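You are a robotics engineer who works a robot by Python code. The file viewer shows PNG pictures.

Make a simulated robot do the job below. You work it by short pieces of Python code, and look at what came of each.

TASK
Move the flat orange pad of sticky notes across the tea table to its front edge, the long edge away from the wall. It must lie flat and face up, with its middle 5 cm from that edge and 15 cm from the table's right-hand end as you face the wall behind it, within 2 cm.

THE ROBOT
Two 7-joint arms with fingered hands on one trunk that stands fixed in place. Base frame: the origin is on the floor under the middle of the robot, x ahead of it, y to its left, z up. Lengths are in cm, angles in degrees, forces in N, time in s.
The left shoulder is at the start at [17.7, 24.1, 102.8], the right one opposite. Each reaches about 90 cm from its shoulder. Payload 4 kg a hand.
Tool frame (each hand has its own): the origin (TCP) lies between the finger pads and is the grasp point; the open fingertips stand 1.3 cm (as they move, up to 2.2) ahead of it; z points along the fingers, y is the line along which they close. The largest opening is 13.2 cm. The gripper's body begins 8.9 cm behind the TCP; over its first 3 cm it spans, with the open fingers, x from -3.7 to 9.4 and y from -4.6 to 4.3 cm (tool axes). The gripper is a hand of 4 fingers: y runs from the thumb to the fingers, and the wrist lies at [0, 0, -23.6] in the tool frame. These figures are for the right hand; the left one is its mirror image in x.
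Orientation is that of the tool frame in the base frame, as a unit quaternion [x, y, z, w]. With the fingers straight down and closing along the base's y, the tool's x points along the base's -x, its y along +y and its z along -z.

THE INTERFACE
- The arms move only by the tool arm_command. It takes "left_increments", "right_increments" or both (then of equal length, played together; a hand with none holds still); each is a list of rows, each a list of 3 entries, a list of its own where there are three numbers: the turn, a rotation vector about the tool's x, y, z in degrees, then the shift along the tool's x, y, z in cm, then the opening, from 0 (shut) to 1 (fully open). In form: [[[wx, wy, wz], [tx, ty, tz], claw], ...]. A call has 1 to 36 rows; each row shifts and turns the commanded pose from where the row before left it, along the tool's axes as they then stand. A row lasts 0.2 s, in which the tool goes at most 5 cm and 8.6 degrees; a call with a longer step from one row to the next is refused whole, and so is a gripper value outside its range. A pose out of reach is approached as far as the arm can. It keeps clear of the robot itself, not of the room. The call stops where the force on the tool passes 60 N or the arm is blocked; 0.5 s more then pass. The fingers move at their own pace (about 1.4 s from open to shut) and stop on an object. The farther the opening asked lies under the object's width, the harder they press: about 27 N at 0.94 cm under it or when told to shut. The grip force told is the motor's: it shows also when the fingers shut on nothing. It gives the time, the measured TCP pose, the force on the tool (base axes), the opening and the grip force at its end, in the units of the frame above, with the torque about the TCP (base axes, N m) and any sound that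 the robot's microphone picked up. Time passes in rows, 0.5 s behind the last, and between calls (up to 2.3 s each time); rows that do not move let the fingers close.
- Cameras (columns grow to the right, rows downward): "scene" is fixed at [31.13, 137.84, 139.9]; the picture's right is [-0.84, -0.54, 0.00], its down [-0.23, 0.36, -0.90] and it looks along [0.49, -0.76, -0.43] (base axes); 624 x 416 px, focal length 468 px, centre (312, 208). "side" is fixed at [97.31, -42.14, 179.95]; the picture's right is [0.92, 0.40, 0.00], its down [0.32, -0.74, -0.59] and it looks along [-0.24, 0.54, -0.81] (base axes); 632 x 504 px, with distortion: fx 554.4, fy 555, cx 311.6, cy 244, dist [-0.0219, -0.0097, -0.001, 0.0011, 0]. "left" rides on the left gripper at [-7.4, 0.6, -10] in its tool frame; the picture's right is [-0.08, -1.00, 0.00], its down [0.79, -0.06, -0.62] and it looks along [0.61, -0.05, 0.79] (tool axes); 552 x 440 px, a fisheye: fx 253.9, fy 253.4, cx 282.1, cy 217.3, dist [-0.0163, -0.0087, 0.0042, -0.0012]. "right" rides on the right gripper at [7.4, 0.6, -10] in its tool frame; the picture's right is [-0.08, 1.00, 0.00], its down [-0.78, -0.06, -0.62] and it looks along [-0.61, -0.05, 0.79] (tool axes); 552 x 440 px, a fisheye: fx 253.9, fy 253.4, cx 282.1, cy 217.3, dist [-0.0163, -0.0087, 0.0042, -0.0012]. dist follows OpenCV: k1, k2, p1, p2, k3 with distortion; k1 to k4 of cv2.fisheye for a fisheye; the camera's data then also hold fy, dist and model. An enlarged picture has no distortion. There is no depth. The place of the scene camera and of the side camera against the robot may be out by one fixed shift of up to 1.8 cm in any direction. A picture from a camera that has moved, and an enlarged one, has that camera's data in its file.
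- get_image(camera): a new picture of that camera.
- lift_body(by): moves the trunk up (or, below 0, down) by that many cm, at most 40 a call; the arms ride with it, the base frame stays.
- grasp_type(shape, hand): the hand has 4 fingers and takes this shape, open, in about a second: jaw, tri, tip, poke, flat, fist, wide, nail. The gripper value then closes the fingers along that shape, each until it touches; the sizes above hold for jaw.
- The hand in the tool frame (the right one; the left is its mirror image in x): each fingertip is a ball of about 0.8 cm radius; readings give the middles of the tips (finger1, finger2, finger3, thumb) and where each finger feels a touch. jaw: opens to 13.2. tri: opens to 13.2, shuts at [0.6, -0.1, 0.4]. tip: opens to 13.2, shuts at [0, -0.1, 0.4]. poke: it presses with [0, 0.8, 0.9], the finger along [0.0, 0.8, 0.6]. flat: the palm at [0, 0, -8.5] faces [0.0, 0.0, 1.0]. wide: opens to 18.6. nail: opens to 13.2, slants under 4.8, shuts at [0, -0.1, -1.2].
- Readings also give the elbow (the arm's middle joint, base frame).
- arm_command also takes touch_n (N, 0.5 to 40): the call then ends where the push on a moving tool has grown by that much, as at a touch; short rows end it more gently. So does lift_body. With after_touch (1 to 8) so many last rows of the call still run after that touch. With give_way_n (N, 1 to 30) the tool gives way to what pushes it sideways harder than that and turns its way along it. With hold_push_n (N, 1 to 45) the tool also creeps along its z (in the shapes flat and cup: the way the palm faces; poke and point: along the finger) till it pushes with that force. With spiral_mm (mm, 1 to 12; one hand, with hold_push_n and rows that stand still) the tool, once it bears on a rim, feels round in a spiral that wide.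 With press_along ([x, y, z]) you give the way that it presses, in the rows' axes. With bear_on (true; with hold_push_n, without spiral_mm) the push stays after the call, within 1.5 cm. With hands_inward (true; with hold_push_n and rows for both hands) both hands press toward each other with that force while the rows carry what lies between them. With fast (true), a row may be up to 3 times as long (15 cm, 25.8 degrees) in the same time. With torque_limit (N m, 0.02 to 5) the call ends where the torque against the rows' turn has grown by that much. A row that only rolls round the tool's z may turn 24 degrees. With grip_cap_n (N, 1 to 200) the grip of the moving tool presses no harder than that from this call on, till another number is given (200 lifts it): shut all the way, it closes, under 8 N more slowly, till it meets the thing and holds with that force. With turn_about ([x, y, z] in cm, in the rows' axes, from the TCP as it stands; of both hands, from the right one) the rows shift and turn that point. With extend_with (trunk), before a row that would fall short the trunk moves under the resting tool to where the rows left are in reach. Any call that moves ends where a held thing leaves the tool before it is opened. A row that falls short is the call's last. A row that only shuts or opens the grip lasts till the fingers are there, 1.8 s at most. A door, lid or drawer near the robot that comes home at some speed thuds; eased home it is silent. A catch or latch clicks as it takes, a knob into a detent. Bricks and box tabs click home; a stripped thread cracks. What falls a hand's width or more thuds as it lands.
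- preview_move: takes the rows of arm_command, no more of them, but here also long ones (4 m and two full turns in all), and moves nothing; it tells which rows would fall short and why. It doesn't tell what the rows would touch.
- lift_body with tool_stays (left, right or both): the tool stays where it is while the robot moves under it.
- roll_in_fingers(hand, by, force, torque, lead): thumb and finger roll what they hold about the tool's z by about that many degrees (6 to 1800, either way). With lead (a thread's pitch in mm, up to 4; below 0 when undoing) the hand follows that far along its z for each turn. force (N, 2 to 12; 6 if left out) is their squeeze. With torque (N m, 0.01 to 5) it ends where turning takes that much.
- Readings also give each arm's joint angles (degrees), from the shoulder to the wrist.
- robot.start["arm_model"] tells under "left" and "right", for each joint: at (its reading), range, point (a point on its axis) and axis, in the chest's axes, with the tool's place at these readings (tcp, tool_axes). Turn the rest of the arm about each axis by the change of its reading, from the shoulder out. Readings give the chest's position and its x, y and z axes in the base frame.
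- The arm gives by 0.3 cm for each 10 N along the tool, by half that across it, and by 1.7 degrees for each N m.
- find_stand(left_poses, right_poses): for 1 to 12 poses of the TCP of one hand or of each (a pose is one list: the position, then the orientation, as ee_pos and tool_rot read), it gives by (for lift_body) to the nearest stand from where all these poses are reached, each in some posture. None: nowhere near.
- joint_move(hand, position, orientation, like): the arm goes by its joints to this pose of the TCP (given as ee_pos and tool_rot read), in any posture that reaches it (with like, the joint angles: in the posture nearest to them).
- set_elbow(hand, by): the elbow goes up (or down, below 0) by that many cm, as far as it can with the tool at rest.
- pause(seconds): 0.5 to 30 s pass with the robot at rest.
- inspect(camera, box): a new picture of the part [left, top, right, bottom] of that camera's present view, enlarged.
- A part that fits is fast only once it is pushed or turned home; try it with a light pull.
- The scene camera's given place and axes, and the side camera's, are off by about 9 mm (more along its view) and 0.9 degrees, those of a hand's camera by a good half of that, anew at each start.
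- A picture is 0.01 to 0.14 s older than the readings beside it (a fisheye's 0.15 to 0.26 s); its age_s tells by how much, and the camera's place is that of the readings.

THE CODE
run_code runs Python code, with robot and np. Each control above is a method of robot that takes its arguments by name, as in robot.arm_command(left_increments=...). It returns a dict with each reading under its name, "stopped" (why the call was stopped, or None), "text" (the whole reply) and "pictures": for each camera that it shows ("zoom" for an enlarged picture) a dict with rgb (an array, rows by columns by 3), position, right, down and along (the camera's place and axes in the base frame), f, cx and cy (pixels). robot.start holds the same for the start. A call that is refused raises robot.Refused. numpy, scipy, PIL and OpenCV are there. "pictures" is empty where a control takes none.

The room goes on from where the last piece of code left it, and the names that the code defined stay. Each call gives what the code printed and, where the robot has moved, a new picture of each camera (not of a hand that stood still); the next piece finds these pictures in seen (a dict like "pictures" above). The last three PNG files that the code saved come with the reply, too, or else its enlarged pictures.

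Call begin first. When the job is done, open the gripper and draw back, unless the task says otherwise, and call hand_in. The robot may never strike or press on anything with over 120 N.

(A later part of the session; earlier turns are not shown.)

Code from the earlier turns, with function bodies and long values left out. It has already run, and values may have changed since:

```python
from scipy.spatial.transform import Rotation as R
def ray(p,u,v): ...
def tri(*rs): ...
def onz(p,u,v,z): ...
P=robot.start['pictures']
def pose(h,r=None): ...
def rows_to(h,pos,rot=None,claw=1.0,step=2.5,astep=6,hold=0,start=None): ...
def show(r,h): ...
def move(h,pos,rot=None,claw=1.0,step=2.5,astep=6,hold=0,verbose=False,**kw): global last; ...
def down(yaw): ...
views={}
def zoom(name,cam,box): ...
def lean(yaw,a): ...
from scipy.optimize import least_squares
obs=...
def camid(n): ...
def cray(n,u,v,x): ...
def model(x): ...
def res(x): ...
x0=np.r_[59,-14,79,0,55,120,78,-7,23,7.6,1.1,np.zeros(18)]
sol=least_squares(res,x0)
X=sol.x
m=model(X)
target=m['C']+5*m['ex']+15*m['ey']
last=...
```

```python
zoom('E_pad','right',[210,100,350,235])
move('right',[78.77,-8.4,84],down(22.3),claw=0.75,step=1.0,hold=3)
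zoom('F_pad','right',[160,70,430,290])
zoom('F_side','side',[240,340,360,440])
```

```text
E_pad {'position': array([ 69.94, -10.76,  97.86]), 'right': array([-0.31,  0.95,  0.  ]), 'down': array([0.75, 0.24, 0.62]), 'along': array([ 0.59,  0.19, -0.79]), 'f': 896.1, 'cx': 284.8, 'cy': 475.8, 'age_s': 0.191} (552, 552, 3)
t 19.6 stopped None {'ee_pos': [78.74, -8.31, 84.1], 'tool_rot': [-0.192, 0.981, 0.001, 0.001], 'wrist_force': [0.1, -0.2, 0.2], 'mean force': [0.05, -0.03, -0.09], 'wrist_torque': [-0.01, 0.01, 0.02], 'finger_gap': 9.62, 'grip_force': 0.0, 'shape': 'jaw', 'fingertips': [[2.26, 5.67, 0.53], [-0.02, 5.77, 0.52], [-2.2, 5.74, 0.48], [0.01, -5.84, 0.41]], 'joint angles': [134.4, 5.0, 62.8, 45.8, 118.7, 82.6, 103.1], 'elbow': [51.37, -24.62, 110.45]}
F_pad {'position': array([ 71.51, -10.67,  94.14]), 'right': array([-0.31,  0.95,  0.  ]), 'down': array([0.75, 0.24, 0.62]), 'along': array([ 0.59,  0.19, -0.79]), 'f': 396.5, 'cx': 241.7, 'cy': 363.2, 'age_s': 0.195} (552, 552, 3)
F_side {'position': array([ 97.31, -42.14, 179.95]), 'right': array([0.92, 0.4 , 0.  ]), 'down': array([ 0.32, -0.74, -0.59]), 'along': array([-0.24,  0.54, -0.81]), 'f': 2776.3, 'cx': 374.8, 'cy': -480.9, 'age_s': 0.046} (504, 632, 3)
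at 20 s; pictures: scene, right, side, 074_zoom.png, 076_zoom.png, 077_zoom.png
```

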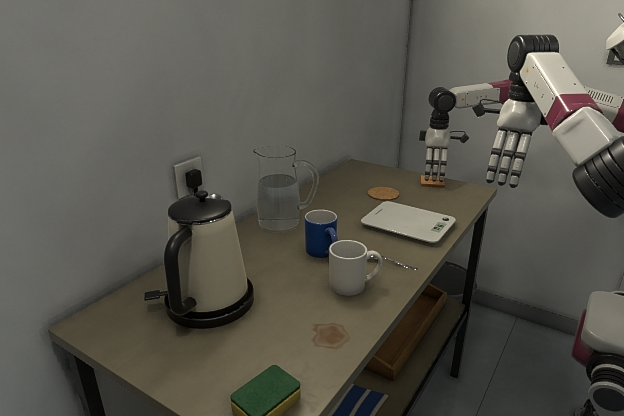

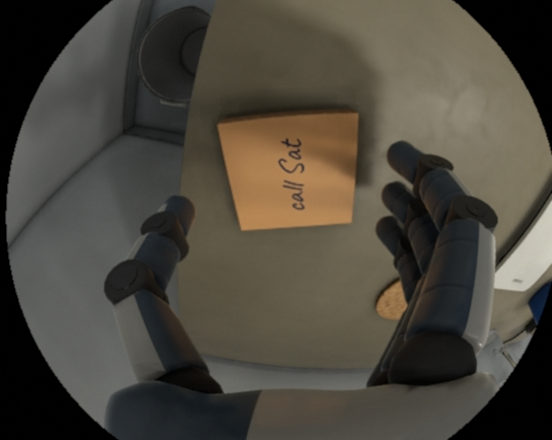

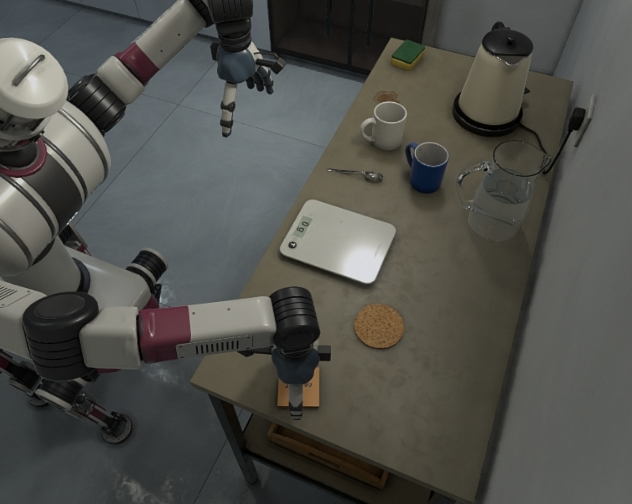

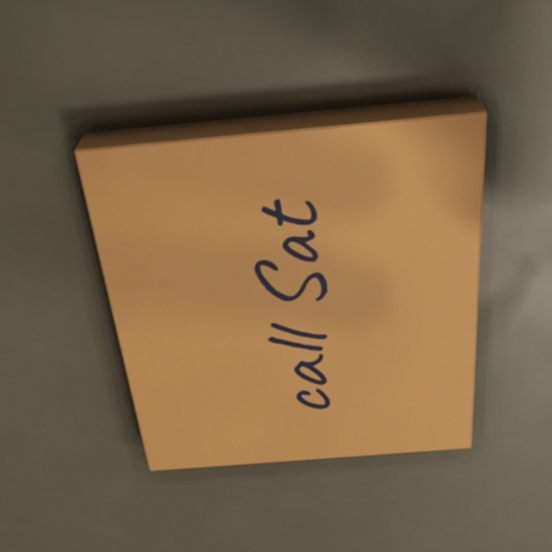

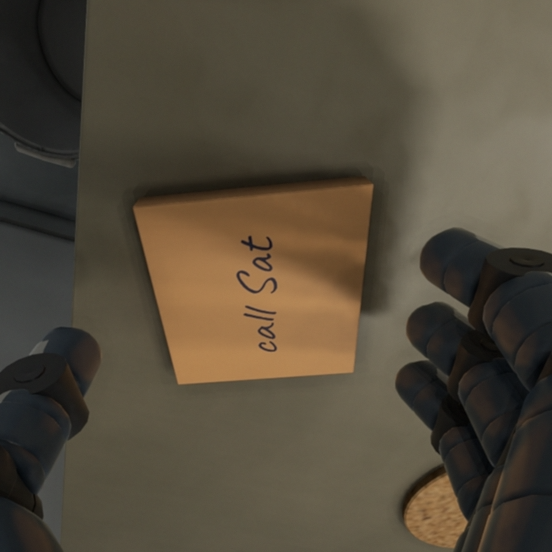

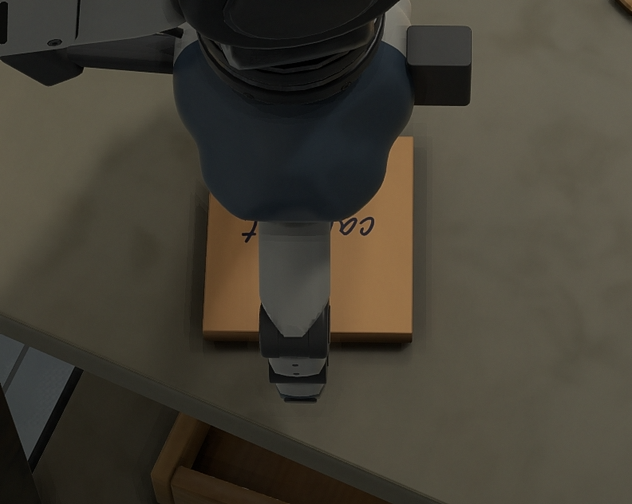

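```python
obs+=[('E_pad','BL',74.5,151),('E_pad','TL',487,111),('E_pad','TR',471,447.5),('E_pad','BR',150,470.5),
('F_pad','BL',133.5,207),('F_pad','TL',373,183),('F_pad','TR',353.5,373),('F_pad','BR',178,384),('F_pad','end',85,1),('F_pad','end',75,250)]
sol=least_squares(res,X);X=sol.x
print(X,sol.cost);print(np.sqrt(np.diag(np.linalg.inv(sol.jac.T@sol.jac)))[:11]);print(np.abs(sol.fun).max())
m=model(X);target=m['C']+5*m['ex']+15*m['ey'];print('target',target)
def cz(n,u,v,z):
    o,d=cray(n,u,v,X);return o+d*(z-o[2])/d[2]
print(np.mean([cz(n,u,v,X[2]+X[10]) for n,k,u,v in obs if n=='F_pad' and k!='end'],0))
```

```text
[ 59.06 -15.34  80.06  -0.03  54.18 120.08  78.75  -8.38  22.29   7.58
   1.01  -0.52   0.25   0.13   0.27  -0.57   0.47  -0.28   0.65  -0.78
  -0.13  -0.36   0.47  -0.45   0.17   1.43   0.45  -0.61  -0.45] 26.977102350392325
[0.12 0.13 0.35 0.17 0.28 0.71 0.08 0.1  0.2  0.03 0.06]
1.6844195782236537
target [64.07 -0.34 80.06]
[78.72 -8.34 81.07]
at 20 s; pictures: none, as the robot has not moved
```

```python
move('right',[78.73,-8.36,82.3],down(22.3),claw=0.75,step=0.5,hold=1,touch_n=3)
move('right',[78.73,-8.36,80.7],down(22.3),claw=0.75,step=0.08,touch_n=2,verbose=True)
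```

```text
t 21.0 stopped None {'ee_pos': [78.56, -8.51, 82.34], 'tool_rot': [-0.194, 0.981, 0.0, -0.001], 'wrist_force': [-0.2, 0.0, -0.6], 'wrist_torque': [-0.02, -0.01, 0.03], 'finger_gap': 9.62, 'grip_force': 0.1, 'shape': 'jaw', 'fingertips': [[2.26, 5.67, 0.53], [-0.02, 5.77, 0.52], [-2.2, 5.74, 0.48], [0.01, -5.84, 0.41]], 'joint angles': [133.0, 5.2, 62.3, 46.4, 118.1, 81.1, 103.1], 'elbow': [51.54, -24.42, 109.45]}
time: 24.6
left_ee_pos: [48.1, 34.23, 103.99]
left_tool_rot: [0.0, 1.0, 0.0, 0.0]
left_wrist_force: [-0.1, -0.1, -0.4]
left_wrist_torque: [0.04, -0.01, 0.02]
left_finger_gap: 13.2
left_grip_force: 0.0
left_shape: jaw
left_fingertips: [[-2.28, 7.36, 0.49], [-0.02, 7.45, 0.48], [2.34, 7.4, 0.57], [-0.02, -7.66, 0.39]]
left_joint angles: [160.9, 68.9, 87.6, 115.3, -59.3, -115.2, 143.0]
left_elbow: [29.16, 54.86, 112.72]
right_ee_pos: [78.84, -8.24, 81.38]
right_tool_rot: [-0.194, 0.981, 0.001, -0.001]
right_wrist_force: [0.0, -0.1, 0.1]
right_wrist_torque: [0.01, 0.02, 0.02]
right_finger_gap: 9.64
right_grip_force: 0.1
right_shape: jaw
right_fingertips: [[2.28, 5.76, 0.54], [-0.02, 5.75, 0.51], [-2.31, 5.81, 0.45], [0.01, -5.84, 0.41]]
right_touch: [-, -, [-2.53, 6.24, 1.38], -]
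right_joint angles: [132.0, 4.8, 62.2, 45.4, 117.9, 80.6, 102.7]
right_elbow: [51.63, -24.48, 108.62]
right joints allow a turn about the tool's z of: [70.0, -270.0]
trunk travel left (down, up): [-5.1, 30.0]
chest position: [15.96, 0.05, 103.87]
chest axes: [[0.8681, 0.0, -0.4963], [0.0, 1.0, 0.0], [0.4963, 0.0, 0.8681]]
stopped in row 15 (right hand): the force on the tool changed by as much as was asked; the commanded pose now lies on the row's line, as far along as the tool got
at 25 s; pictures: scene, right, side
```

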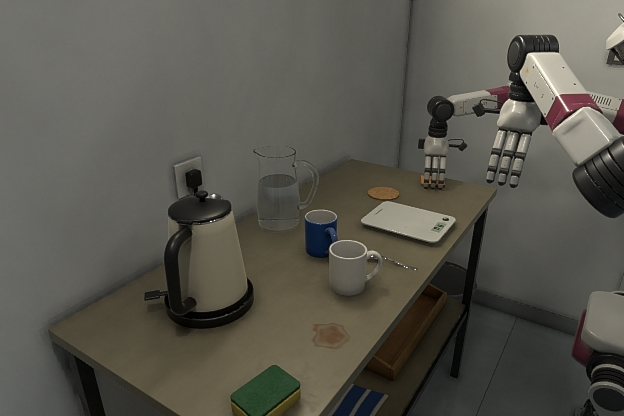

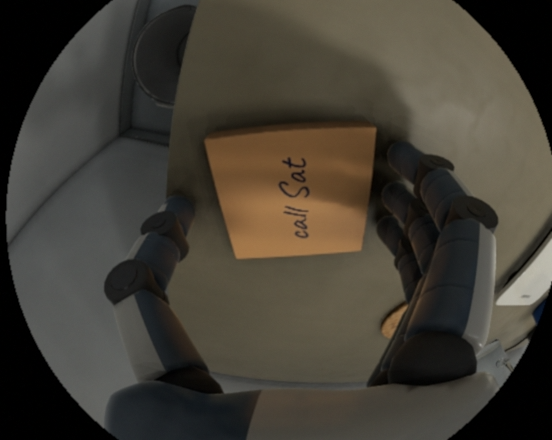

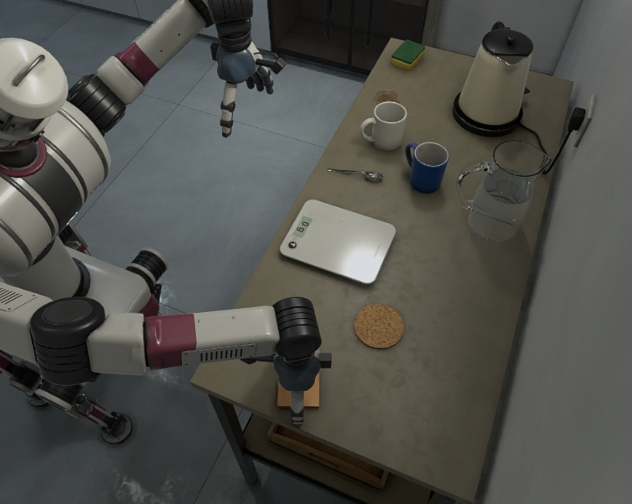

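```python
last=robot.arm_command(right_increments=[[[0,0,0],[0,0,0],c] for c in (0.70,0.65,0.6,0.55,0.5,0.45,0.45,0.45,0.45)],grip_cap_n=7)
show(last,'right')
zoom('G_pad','right',[150,90,440,290])
zoom('G_sc','scene',[400,150,470,200])
```

```text
t 26.0 stopped stopped in row 4 (right hand): the held thing left the tool; the commanded pose is now the measured one {'ee_pos': [78.81, -8.33, 81.47], 'tool_rot': [-0.194, 0.981, 0.001, -0.001], 'wrist_force': [0.8, 0.4, 0.6], 'mean force': [-0.12, 0.0, 1.23], 'wrist_torque': [0.01, 0.05, -0.01], 'finger_gap': 8.48, 'grip_force': 6.7, 'shape': 'jaw', 'fingertips': [[2.3, 4.96, 0.54], [0.01, 4.99, 0.52], [-2.31, 5.12, 0.51], [0.0, -4.39, 0.43]], 'touch': [None, None, [-2.5, 5.38, 1.47], None], 'joint angles': [132.1, 4.8, 62.3, 45.4, 117.9, 80.7, 102.7], 'elbow': [51.86, -24.11, 108.93]}
G_pad {'position': array([ 71.69, -10.62,  91.6 ]), 'right': array([-0.31,  0.95,  0.  ]), 'down': array([0.75, 0.24, 0.61]), 'along': array([ 0.58,  0.19, -0.79]), 'f': 377.2, 'cx': 243.3, 'cy': 335.0, 'age_s': 0.186} (552, 552, 3)
G_sc {'position': array([ 31.13, 137.84, 139.9 ]), 'right': array([-0.84, -0.54,  0.  ]), 'down': array([-0.23,  0.36, -0.9 ]), 'along': array([ 0.49, -0.76, -0.43]), 'f': 3897.0, 'cx': -711.4, 'cy': 482.6, 'age_s': 0.041} (416, 624, 3)
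at 26 s; pictures: scene, right, side, 083_zoom.png, 084_zoom.png
```

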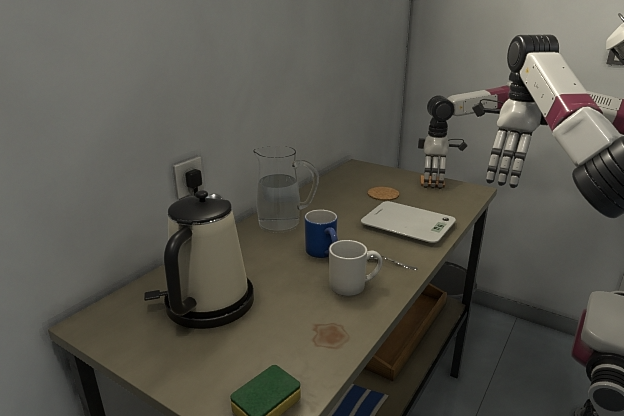

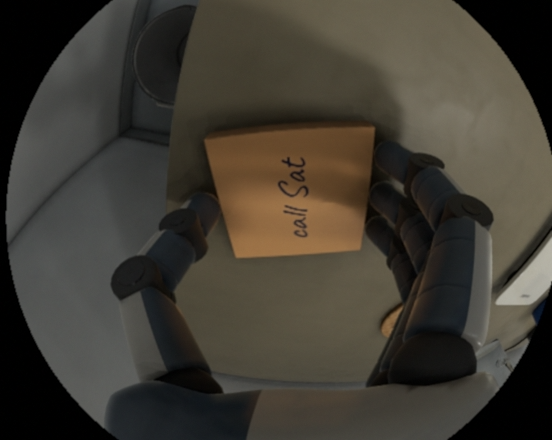

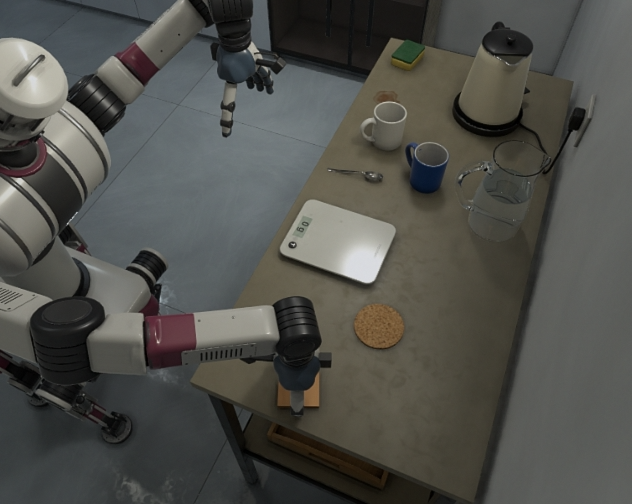

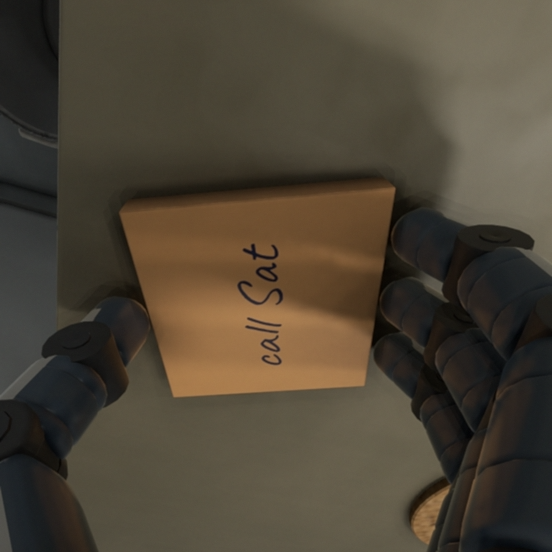

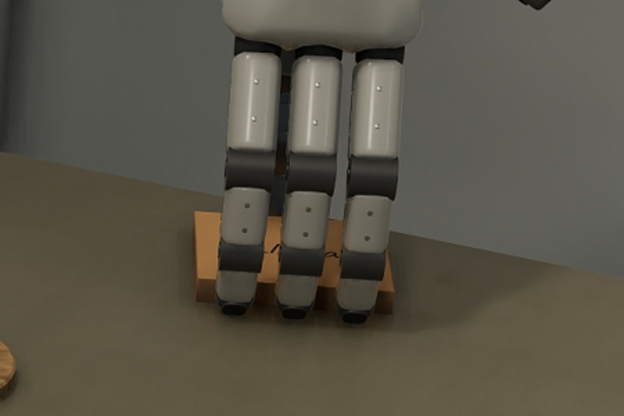

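```python
last=robot.arm_command(right_increments=[[[0,0,0],[0,0,0],0.45]]*6,grip_cap_n=8)
show(last,'right')
zoom('G_pad','right',[150,90,440,290])
```

```text
t 27.5 stopped None {'ee_pos': [78.82, -8.32, 81.47], 'tool_rot': [-0.194, 0.981, 0.0, -0.001], 'wrist_force': [0.5, 0.1, 0.8], 'mean force': [-0.26, 0.31, 0.69], 'wrist_torque': [0.08, 0.01, 0.01], 'finger_gap': 7.27, 'grip_force': 7.9, 'shape': 'jaw', 'fingertips': [[2.31, 4.66, 0.57], [0.02, 4.66, 0.58], [-2.33, 4.7, 0.52], [-0.01, -4.34, 0.44]], 'touch': [[2.26, 4.06, 0.69], [-0.02, 4.07, 0.67], [-2.21, 4.17, 0.63], [0.06, -3.47, 0.45]], 'joint angles': [132.1, 4.8, 62.2, 45.4, 117.9, 80.7, 102.8], 'elbow': [51.86, -24.11, 108.93]}
G_pad {'position': array([ 71.69, -10.6 ,  91.6 ]), 'right': array([-0.31,  0.95,  0.  ]), 'down': array([0.75, 0.24, 0.62]), 'along': array([ 0.58,  0.19, -0.79]), 'f': 377.2, 'cx': 243.3, 'cy': 335.0, 'age_s': 0.186} (552, 552, 3)
at 28 s; pictures: scene, right, side, 087_zoom.png
```

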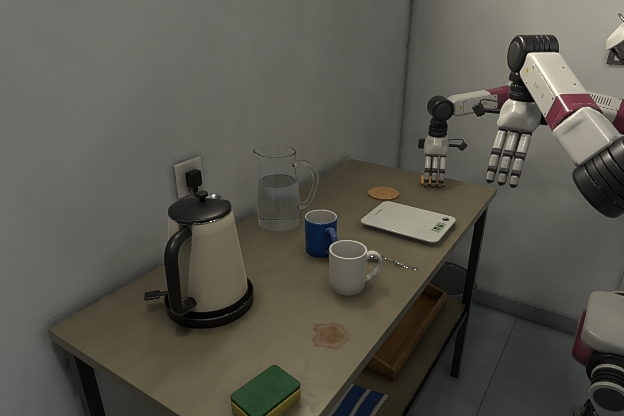

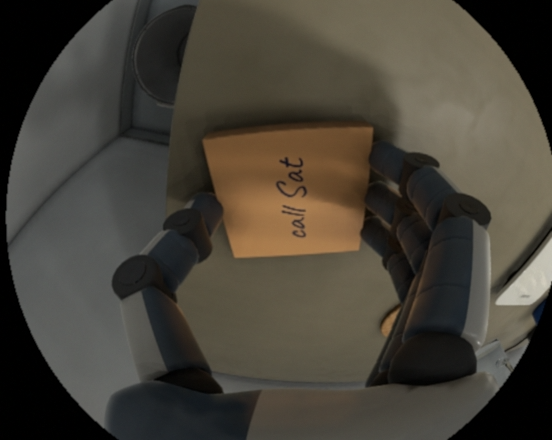

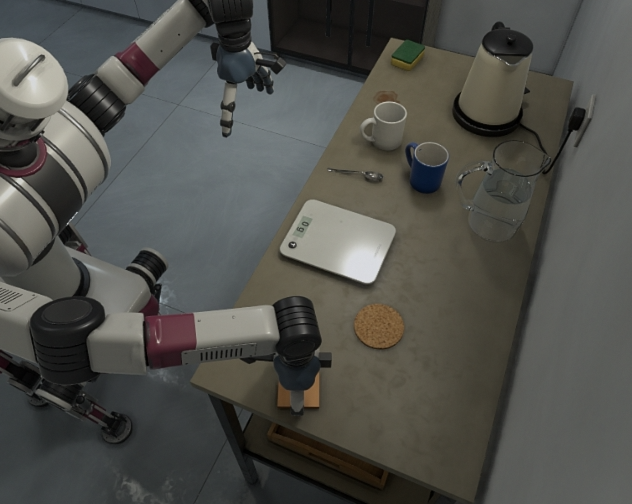

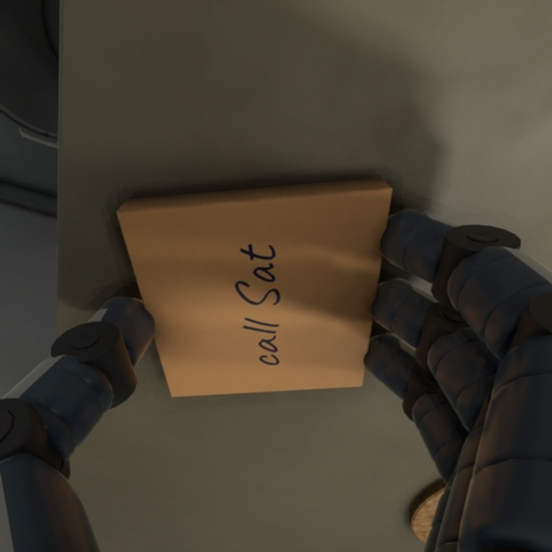

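```python
move('right',[78.7,-8.32,83.0],None,claw=0.45,step=0.25,hold=3)
zoom('H_pad','right',[150,90,440,290])
zoom('H_sc','scene',[400,150,470,200])
print(robot.preview_move(right_increments=rows_to('right',[64.1,-0.3,82.8],down(0),claw=0.45))['text'])
```

```text
t 29.6 stopped None {'ee_pos': [78.63, -8.32, 82.96], 'tool_rot': [-0.194, 0.981, 0.0, -0.001], 'wrist_force': [0.8, -0.4, 0.8], 'mean force': [-0.46, -0.26, -0.09], 'wrist_torque': [0.01, 0.03, -0.03], 'finger_gap': 7.26, 'grip_force': 7.6, 'shape': 'jaw', 'fingertips': [[2.31, 4.66, 0.57], [0.02, 4.66, 0.58], [-2.33, 4.7, 0.52], [-0.01, -4.34, 0.44]], 'touch': [[2.31, 4.1, 0.49], [0.01, 4.1, 0.53], [-2.37, 4.14, 0.51], [0.0, -3.45, 0.56]], 'joint angles': [133.5, 5.0, 62.6, 45.8, 118.2, 81.9, 103.0], 'elbow': [51.17, -24.4, 110.02]}
H_pad {'position': array([ 71.52, -10.64,  93.13]), 'right': array([-0.31,  0.95,  0.  ]), 'down': array([0.75, 0.24, 0.62]), 'along': array([ 0.58,  0.19, -0.79]), 'f': 377.2, 'cx': 243.3, 'cy': 335.0, 'age_s': 0.213} (552, 552, 3)
H_sc {'position': array([ 31.13, 137.84, 139.9 ]), 'right': array([-0.84, -0.54,  0.  ]), 'down': array([-0.23,  0.36, -0.9 ]), 'along': array([ 0.49, -0.76, -0.43]), 'f': 3897.0, 'cx': -711.4, 'cy': 482.6, 'age_s': 0.021} (416, 624, 3)
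every row is in reach
right fingertips at the last pose, as now bent (base frame): [[61.8, 4.4, 82.2], [64.1, 4.4, 82.2], [66.4, 4.4, 82.2], [64.1, -4.6, 82.4]]
at 30 s; pictures: scene, right, side, 090_zoom.png, 091_zoom.png
```

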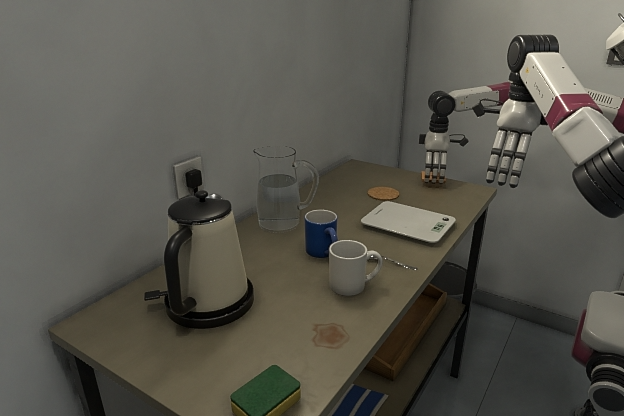

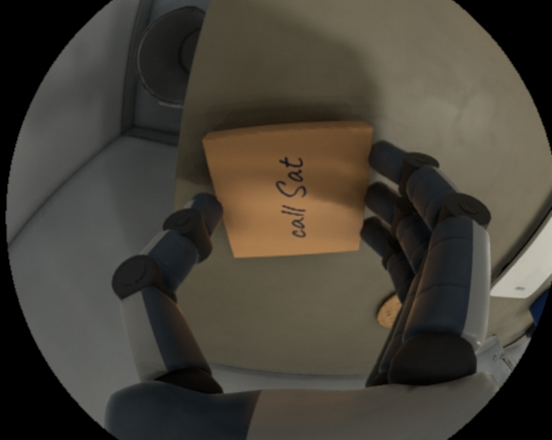

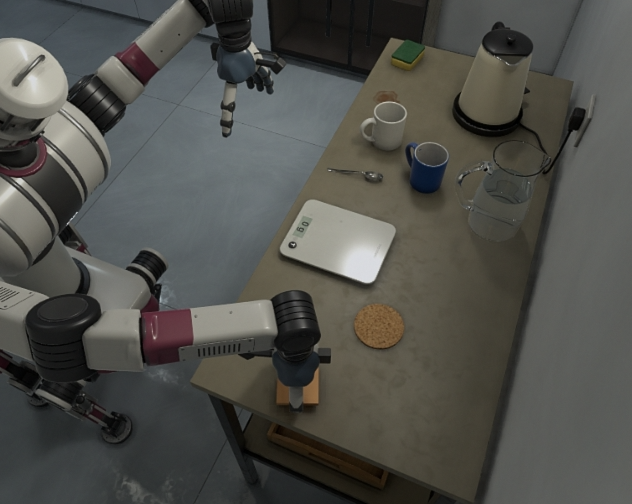

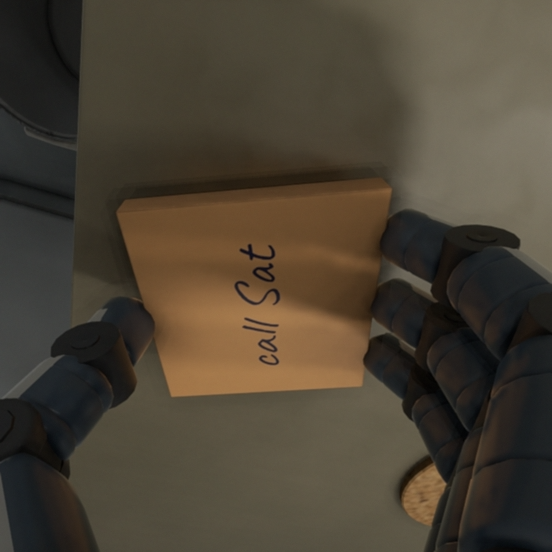

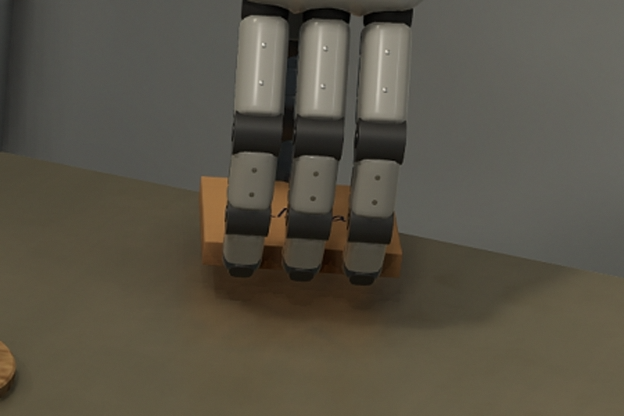

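```python
p,r=pose('right')
pts=np.array([cz('H_pad',u,v,81.06+(p[2]-81.47)) for u,v in [(117,212),(392,187),(362,386),(171,397)]])
off=r.inv().apply(pts.mean(0)-p);print(pts,off)
goal=target-down(0).apply(off);goal[2]=83.0;print(goal)
move('right',goal,down(0),claw=0.45,step=0.7,hold=3)
zoom('I_all','right',[90,10,470,330])
```

```text
[[ 76.64 -13.36  82.55]
 [ 73.7   -6.27  82.55]
 [ 80.81  -3.36  82.55]
 [ 83.72 -10.47  82.55]] [-0.07 -0.08  0.41]
[64.   -0.26 83.  ]
t 35.1 stopped None {'ee_pos': [63.9, -0.33, 83.01], 'tool_rot': [-0.002, 1.0, 0.001, -0.002], 'wrist_force': [0.1, -0.3, -1.2], 'mean force': [-0.17, 0.28, -0.05], 'wrist_torque': [-0.01, 0.01, 0.03], 'finger_gap': 7.26, 'grip_force': 7.8, 'shape': 'jaw', 'fingertips': [[2.31, 4.66, 0.57], [0.02, 4.66, 0.58], [-2.33, 4.7, 0.52], [-0.01, -4.34, 0.44]], 'touch': [[2.29, 3.95, 0.64], [-0.02, 4.13, 0.64], [-2.33, 4.08, 0.54], [-0.01, -3.6, 0.46]], 'joint angles': [145.9, 8.6, 60.4, 86.7, 119.6, 68.9, 155.3], 'elbow': [48.86, -26.58, 116.66]}
I_all {'position': array([56.49,  0.22, 93.25]), 'right': array([0.07, 1.  , 0.  ]), 'down': array([ 0.79, -0.06,  0.61]), 'along': array([ 0.61, -0.04, -0.79]), 'f': 128.7, 'cx': 275.8, 'cy': 275.8, 'age_s': 0.19} (552, 552, 3)
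at 35 s; pictures: scene, right, side, 095_zoom.png
```

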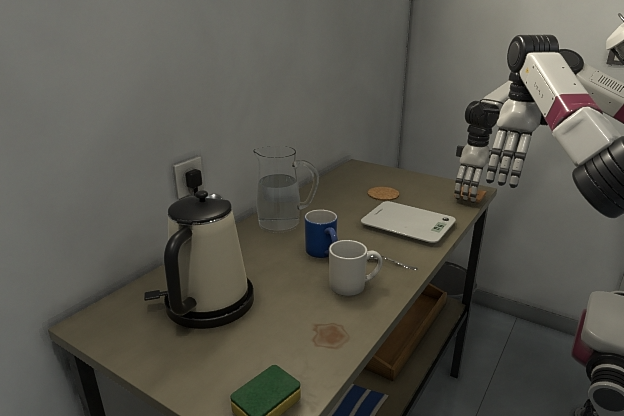

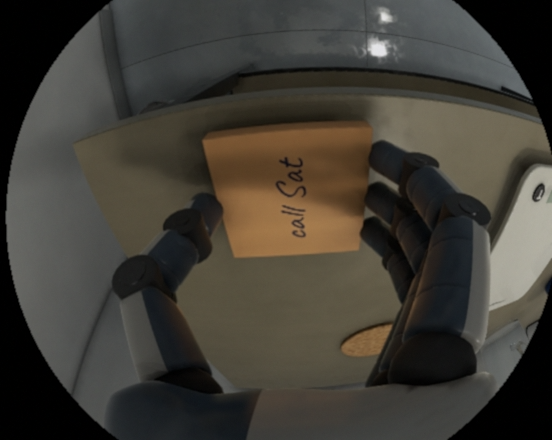

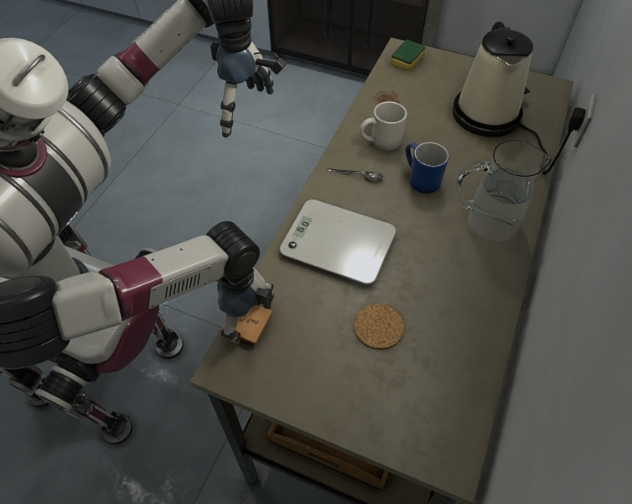

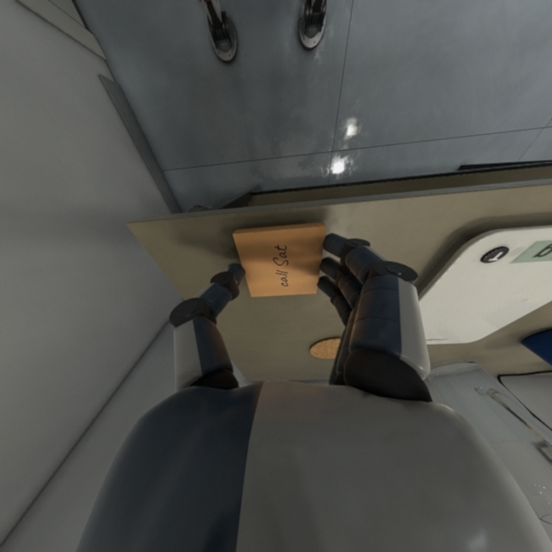

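```python
views['I']=seen['right']
print(cz('I',73,144,80.05),cz('I',285,96,80.05),cz('I_all',127,223,80.05))
move('right',[64.05,-0.27,80.9],down(0),claw=0.45,step=0.1,touch_n=2,verbose=False)
```

```text
[ 59.09 -15.33  80.05] [59.05 -0.37 80.05] [ 59.06 -15.26  80.05]
t 39.4 stopped stopped in row 19 (right hand): the force on the tool changed by as much as was asked; the commanded pose now lies on the row's line, as far along as the tool got {'ee_pos': [64.11, -0.33, 81.35], 'tool_rot': [-0.002, 1.0, 0.001, -0.002], 'wrist_force': [-0.1, -0.1, 1.1], 'wrist_torque': [-0.01, -0.01, 0.02], 'finger_gap': 7.27, 'grip_force': 7.8, 'shape': 'jaw', 'fingertips': [[2.31, 4.66, 0.57], [0.02, 4.66, 0.58], [-2.21, 4.71, 0.54], [-0.01, -4.34, 0.44]], 'touch': [[2.27, 4.08, 0.63], [-0.02, 4.1, 0.6], [-2.27, 4.18, 0.67], [0.05, -3.62, 0.44]], 'joint angles': [144.4, 8.2, 59.5, 86.3, 118.6, 67.5, 155.3], 'elbow': [49.55, -26.44, 115.86]}
at 39 s; pictures: scene, right, side
```

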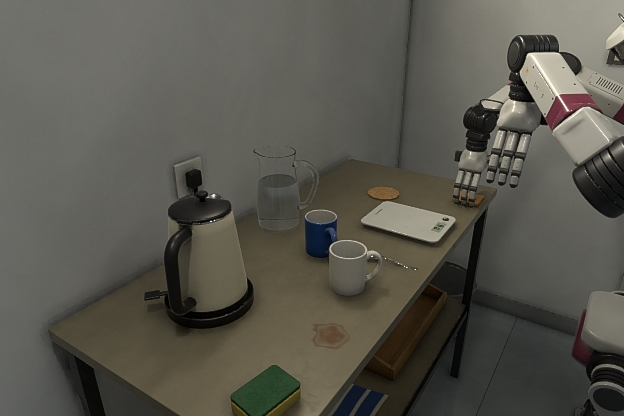

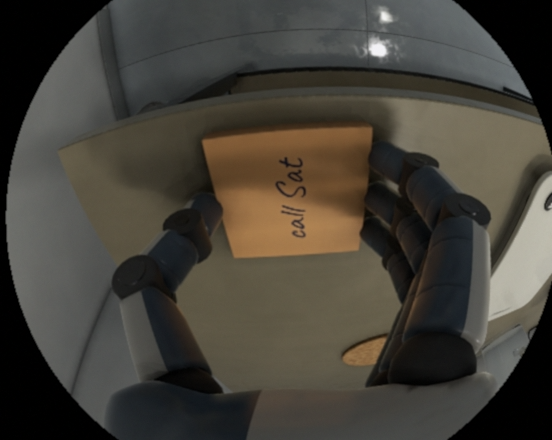

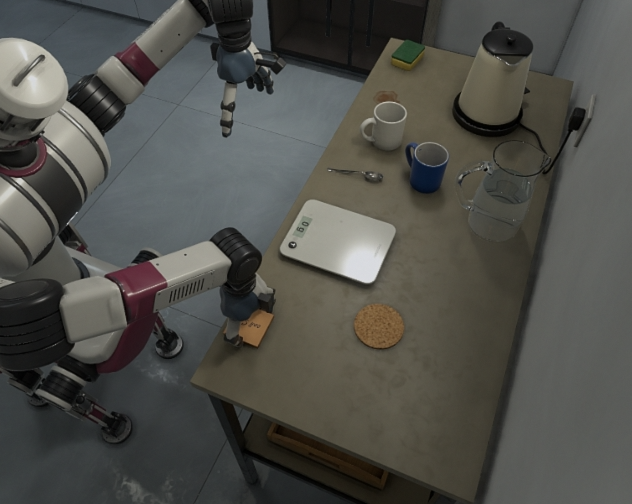

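```python
last=robot.arm_command(right_increments=[[[0,0,0],[0,0,-0.1],0.6],[[0,0,0],[0,0,0],0.68]]+[[[0,0,0],[0,0,0],0.78]]*5)
show(last,'right')
if last['right_finger_gap']>9:
    move('right',[64.1,-0.3,85],down(0),claw=0.78,step=0.6)
    move('right',[59,-4,96],down(0),claw=1.0,step=2,hold=3)
    zoom('J_all','right',[150,50,420,260])
    zoom('J_side','side',[170,270,330,410])
```

```text
t 42.1 stopped None {'ee_pos': [64.12, -0.29, 81.69], 'tool_rot': [-0.002, 1.0, 0.001, -0.002], 'wrist_force': [-0.8, 1.3, -0.7], 'mean force': [0.09, -0.05, 0.0], 'wrist_torque': [0.01, 0.03, 0.01], 'finger_gap': 10.31, 'grip_force': 0.0, 'shape': 'jaw', 'fingertips': [[2.25, 5.91, 0.59], [-0.02, 5.84, 0.64], [-2.32, 5.85, 0.69], [0.02, -6.07, 0.39]], 'joint angles': [144.5, 8.2, 59.6, 86.2, 118.7, 67.6, 155.3], 'elbow': [49.55, -26.44, 115.86]}
t 43.7 stopped None {'ee_pos': [64.18, -0.22, 84.8], 'tool_rot': [0.002, 1.0, -0.003, 0.001], 'wrist_force': [-0.4, -0.2, 0.7], 'wrist_torque': [0.01, 0.02, 0.03], 'finger_gap': 10.31, 'grip_force': 0.0, 'shape': 'jaw', 'fingertips': [[2.25, 5.91, 0.59], [-0.02, 5.84, 0.64], [-2.32, 5.85, 0.69], [0.02, -6.07, 0.39]], 'joint angles': [147.3, 8.3, 61.2, 85.4, 120.8, 71.0, 154.9], 'elbow': [48.81, -26.45, 117.63]}
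t 45.7 stopped None {'ee_pos': [59.04, -4.02, 96.05], 'tool_rot': [0.002, 1.0, 0.003, 0.002], 'wrist_force': [0.6, 0.0, 0.5], 'mean force': [-0.36, -0.29, 0.09], 'wrist_torque': [-0.01, -0.02, 0.0], 'finger_gap': 13.21, 'grip_force': 0.1, 'shape': 'jaw', 'fingertips': [[2.35, 7.44, 0.6], [0.02, 7.33, 0.54], [-2.32, 7.34, 0.6], [0.06, -7.56, 0.35]], 'joint angles': [160.2, 17.8, 66.2, 95.7, 127.8, 79.0, 156.2], 'elbow': [43.83, -31.97, 123.79]}
J_all {'position': array([ 51.55,  -3.59, 106.2 ]), 'right': array([0.08, 1.  , 0.01]), 'down': array([ 0.78, -0.07,  0.62]), 'along': array([ 0.62, -0.05, -0.79]), 'f': 377.9, 'cx': 268.0, 'cy': 412.3, 'age_s': 0.209} (552, 552, 3)
J_side {'position': array([ 97.31, -42.14, 179.95]), 'right': array([0.92, 0.4 , 0.  ]), 'down': array([ 0.32, -0.74, -0.59]), 'along': array([-0.24,  0.54, -0.81]), 'f': 1986.1, 'cx': 538.0, 'cy': -93.1, 'age_s': 0.027} (504, 632, 3)
at 46 s; pictures: scene, right, side, 102_zoom.png, 103_zoom.png
```

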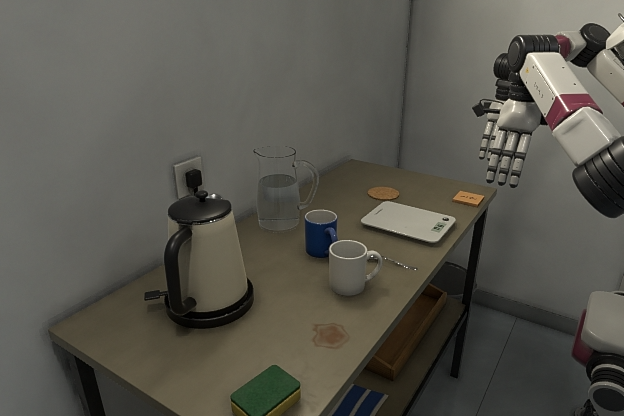

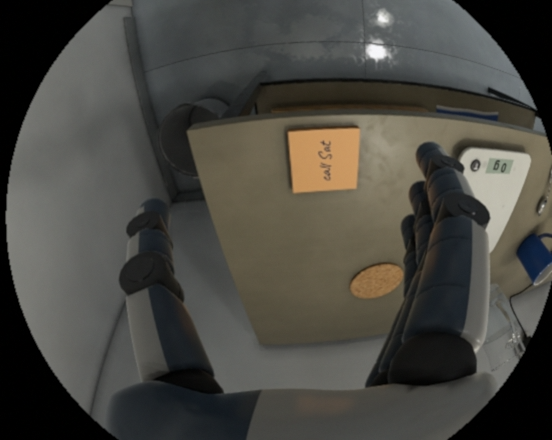

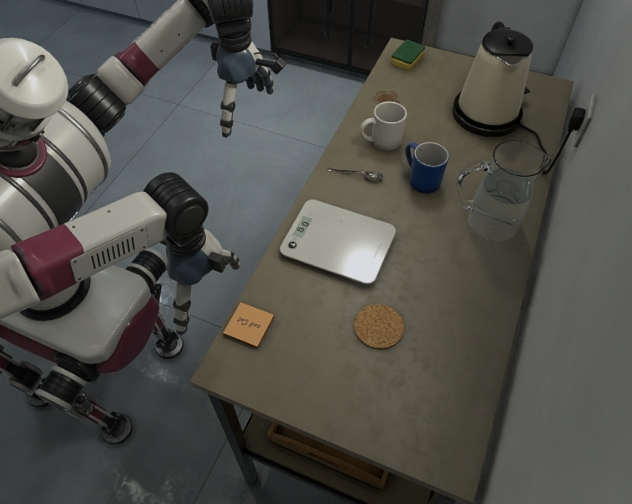

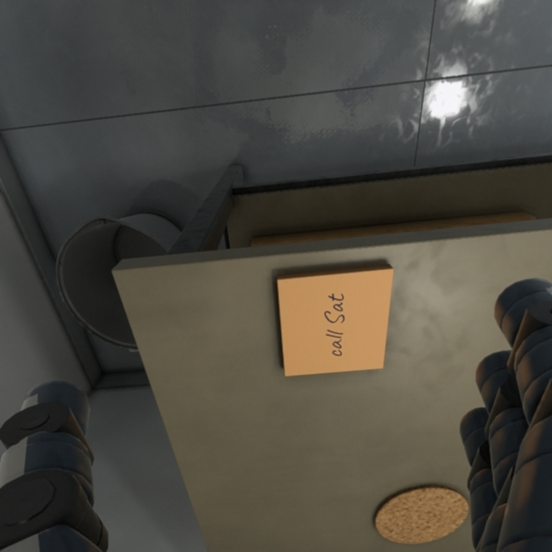

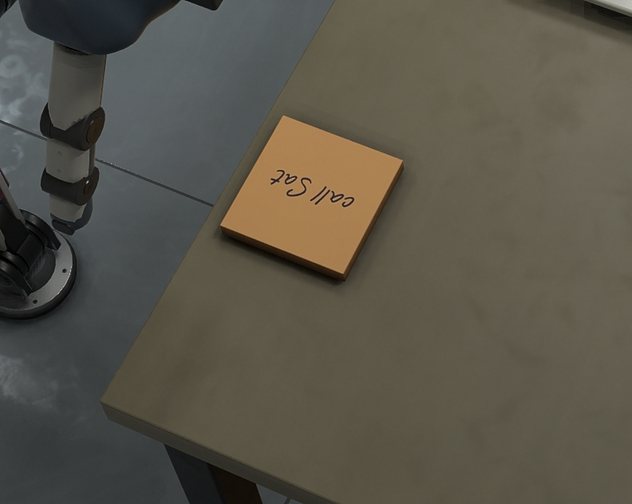

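```python
c=np.mean([cz('J_all',u,v,81.06) for u,v in [(277,280),(393,268),(383,368),(285,376)]],0);k=cz('J_all',112,270,80.05)
print('hand cam: from front, from end',(c-k)[:2])
_camid=camid
def camid(n): return 1 if n=='J_side' else _camid(n)
c=np.mean([cz('J_side',u,v,81.06) for u,v in [(283,115),(403,160),(344,275),(220,226)]],0);k=cz('J_side',100,401,80.05)
print('side cam: from front, from end',(c-k)[:2])
move('right',[53,-24,105],down(0),hold=3)
```

```text
hand cam: from front, from end [ 5.16 14.91]
side cam: from front, from end [ 5.04 14.99]
t 48.4 stopped None {'ee_pos': [52.93, -24.1, 105.04], 'tool_rot': [-0.001, 1.0, -0.001, 0.0], 'wrist_force': [0.1, 0.0, -0.3], 'mean force': [-0.5, -0.52, 0.07], 'wrist_torque': [-0.01, -0.01, 0.01], 'finger_gap': 13.21, 'grip_force': 0.0, 'shape': 'jaw', 'fingertips': [[2.35, 7.44, 0.6], [0.02, 7.33, 0.54], [-2.32, 7.34, 0.6], [0.06, -7.56, 0.35]], 'joint angles': [164.4, 50.7, 78.2, 108.4, 124.2, 103.3, 148.6], 'elbow': [35.14, -48.95, 119.38]}
at 48 s; pictures: scene, right, side
```

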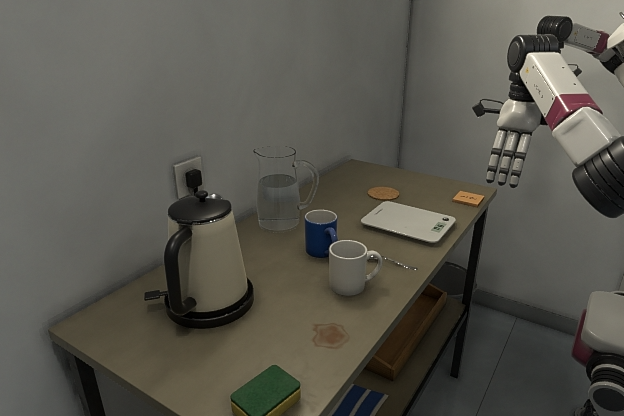

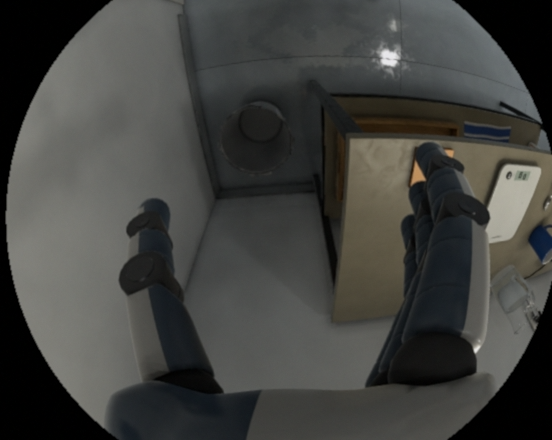

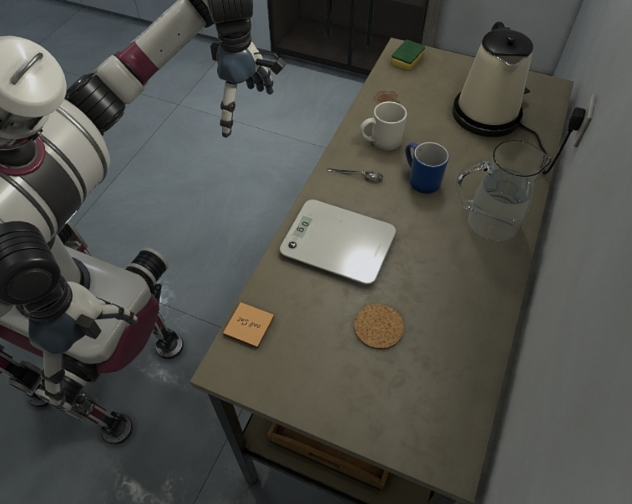

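Request:
hand_in()

```text
Handed in.
```

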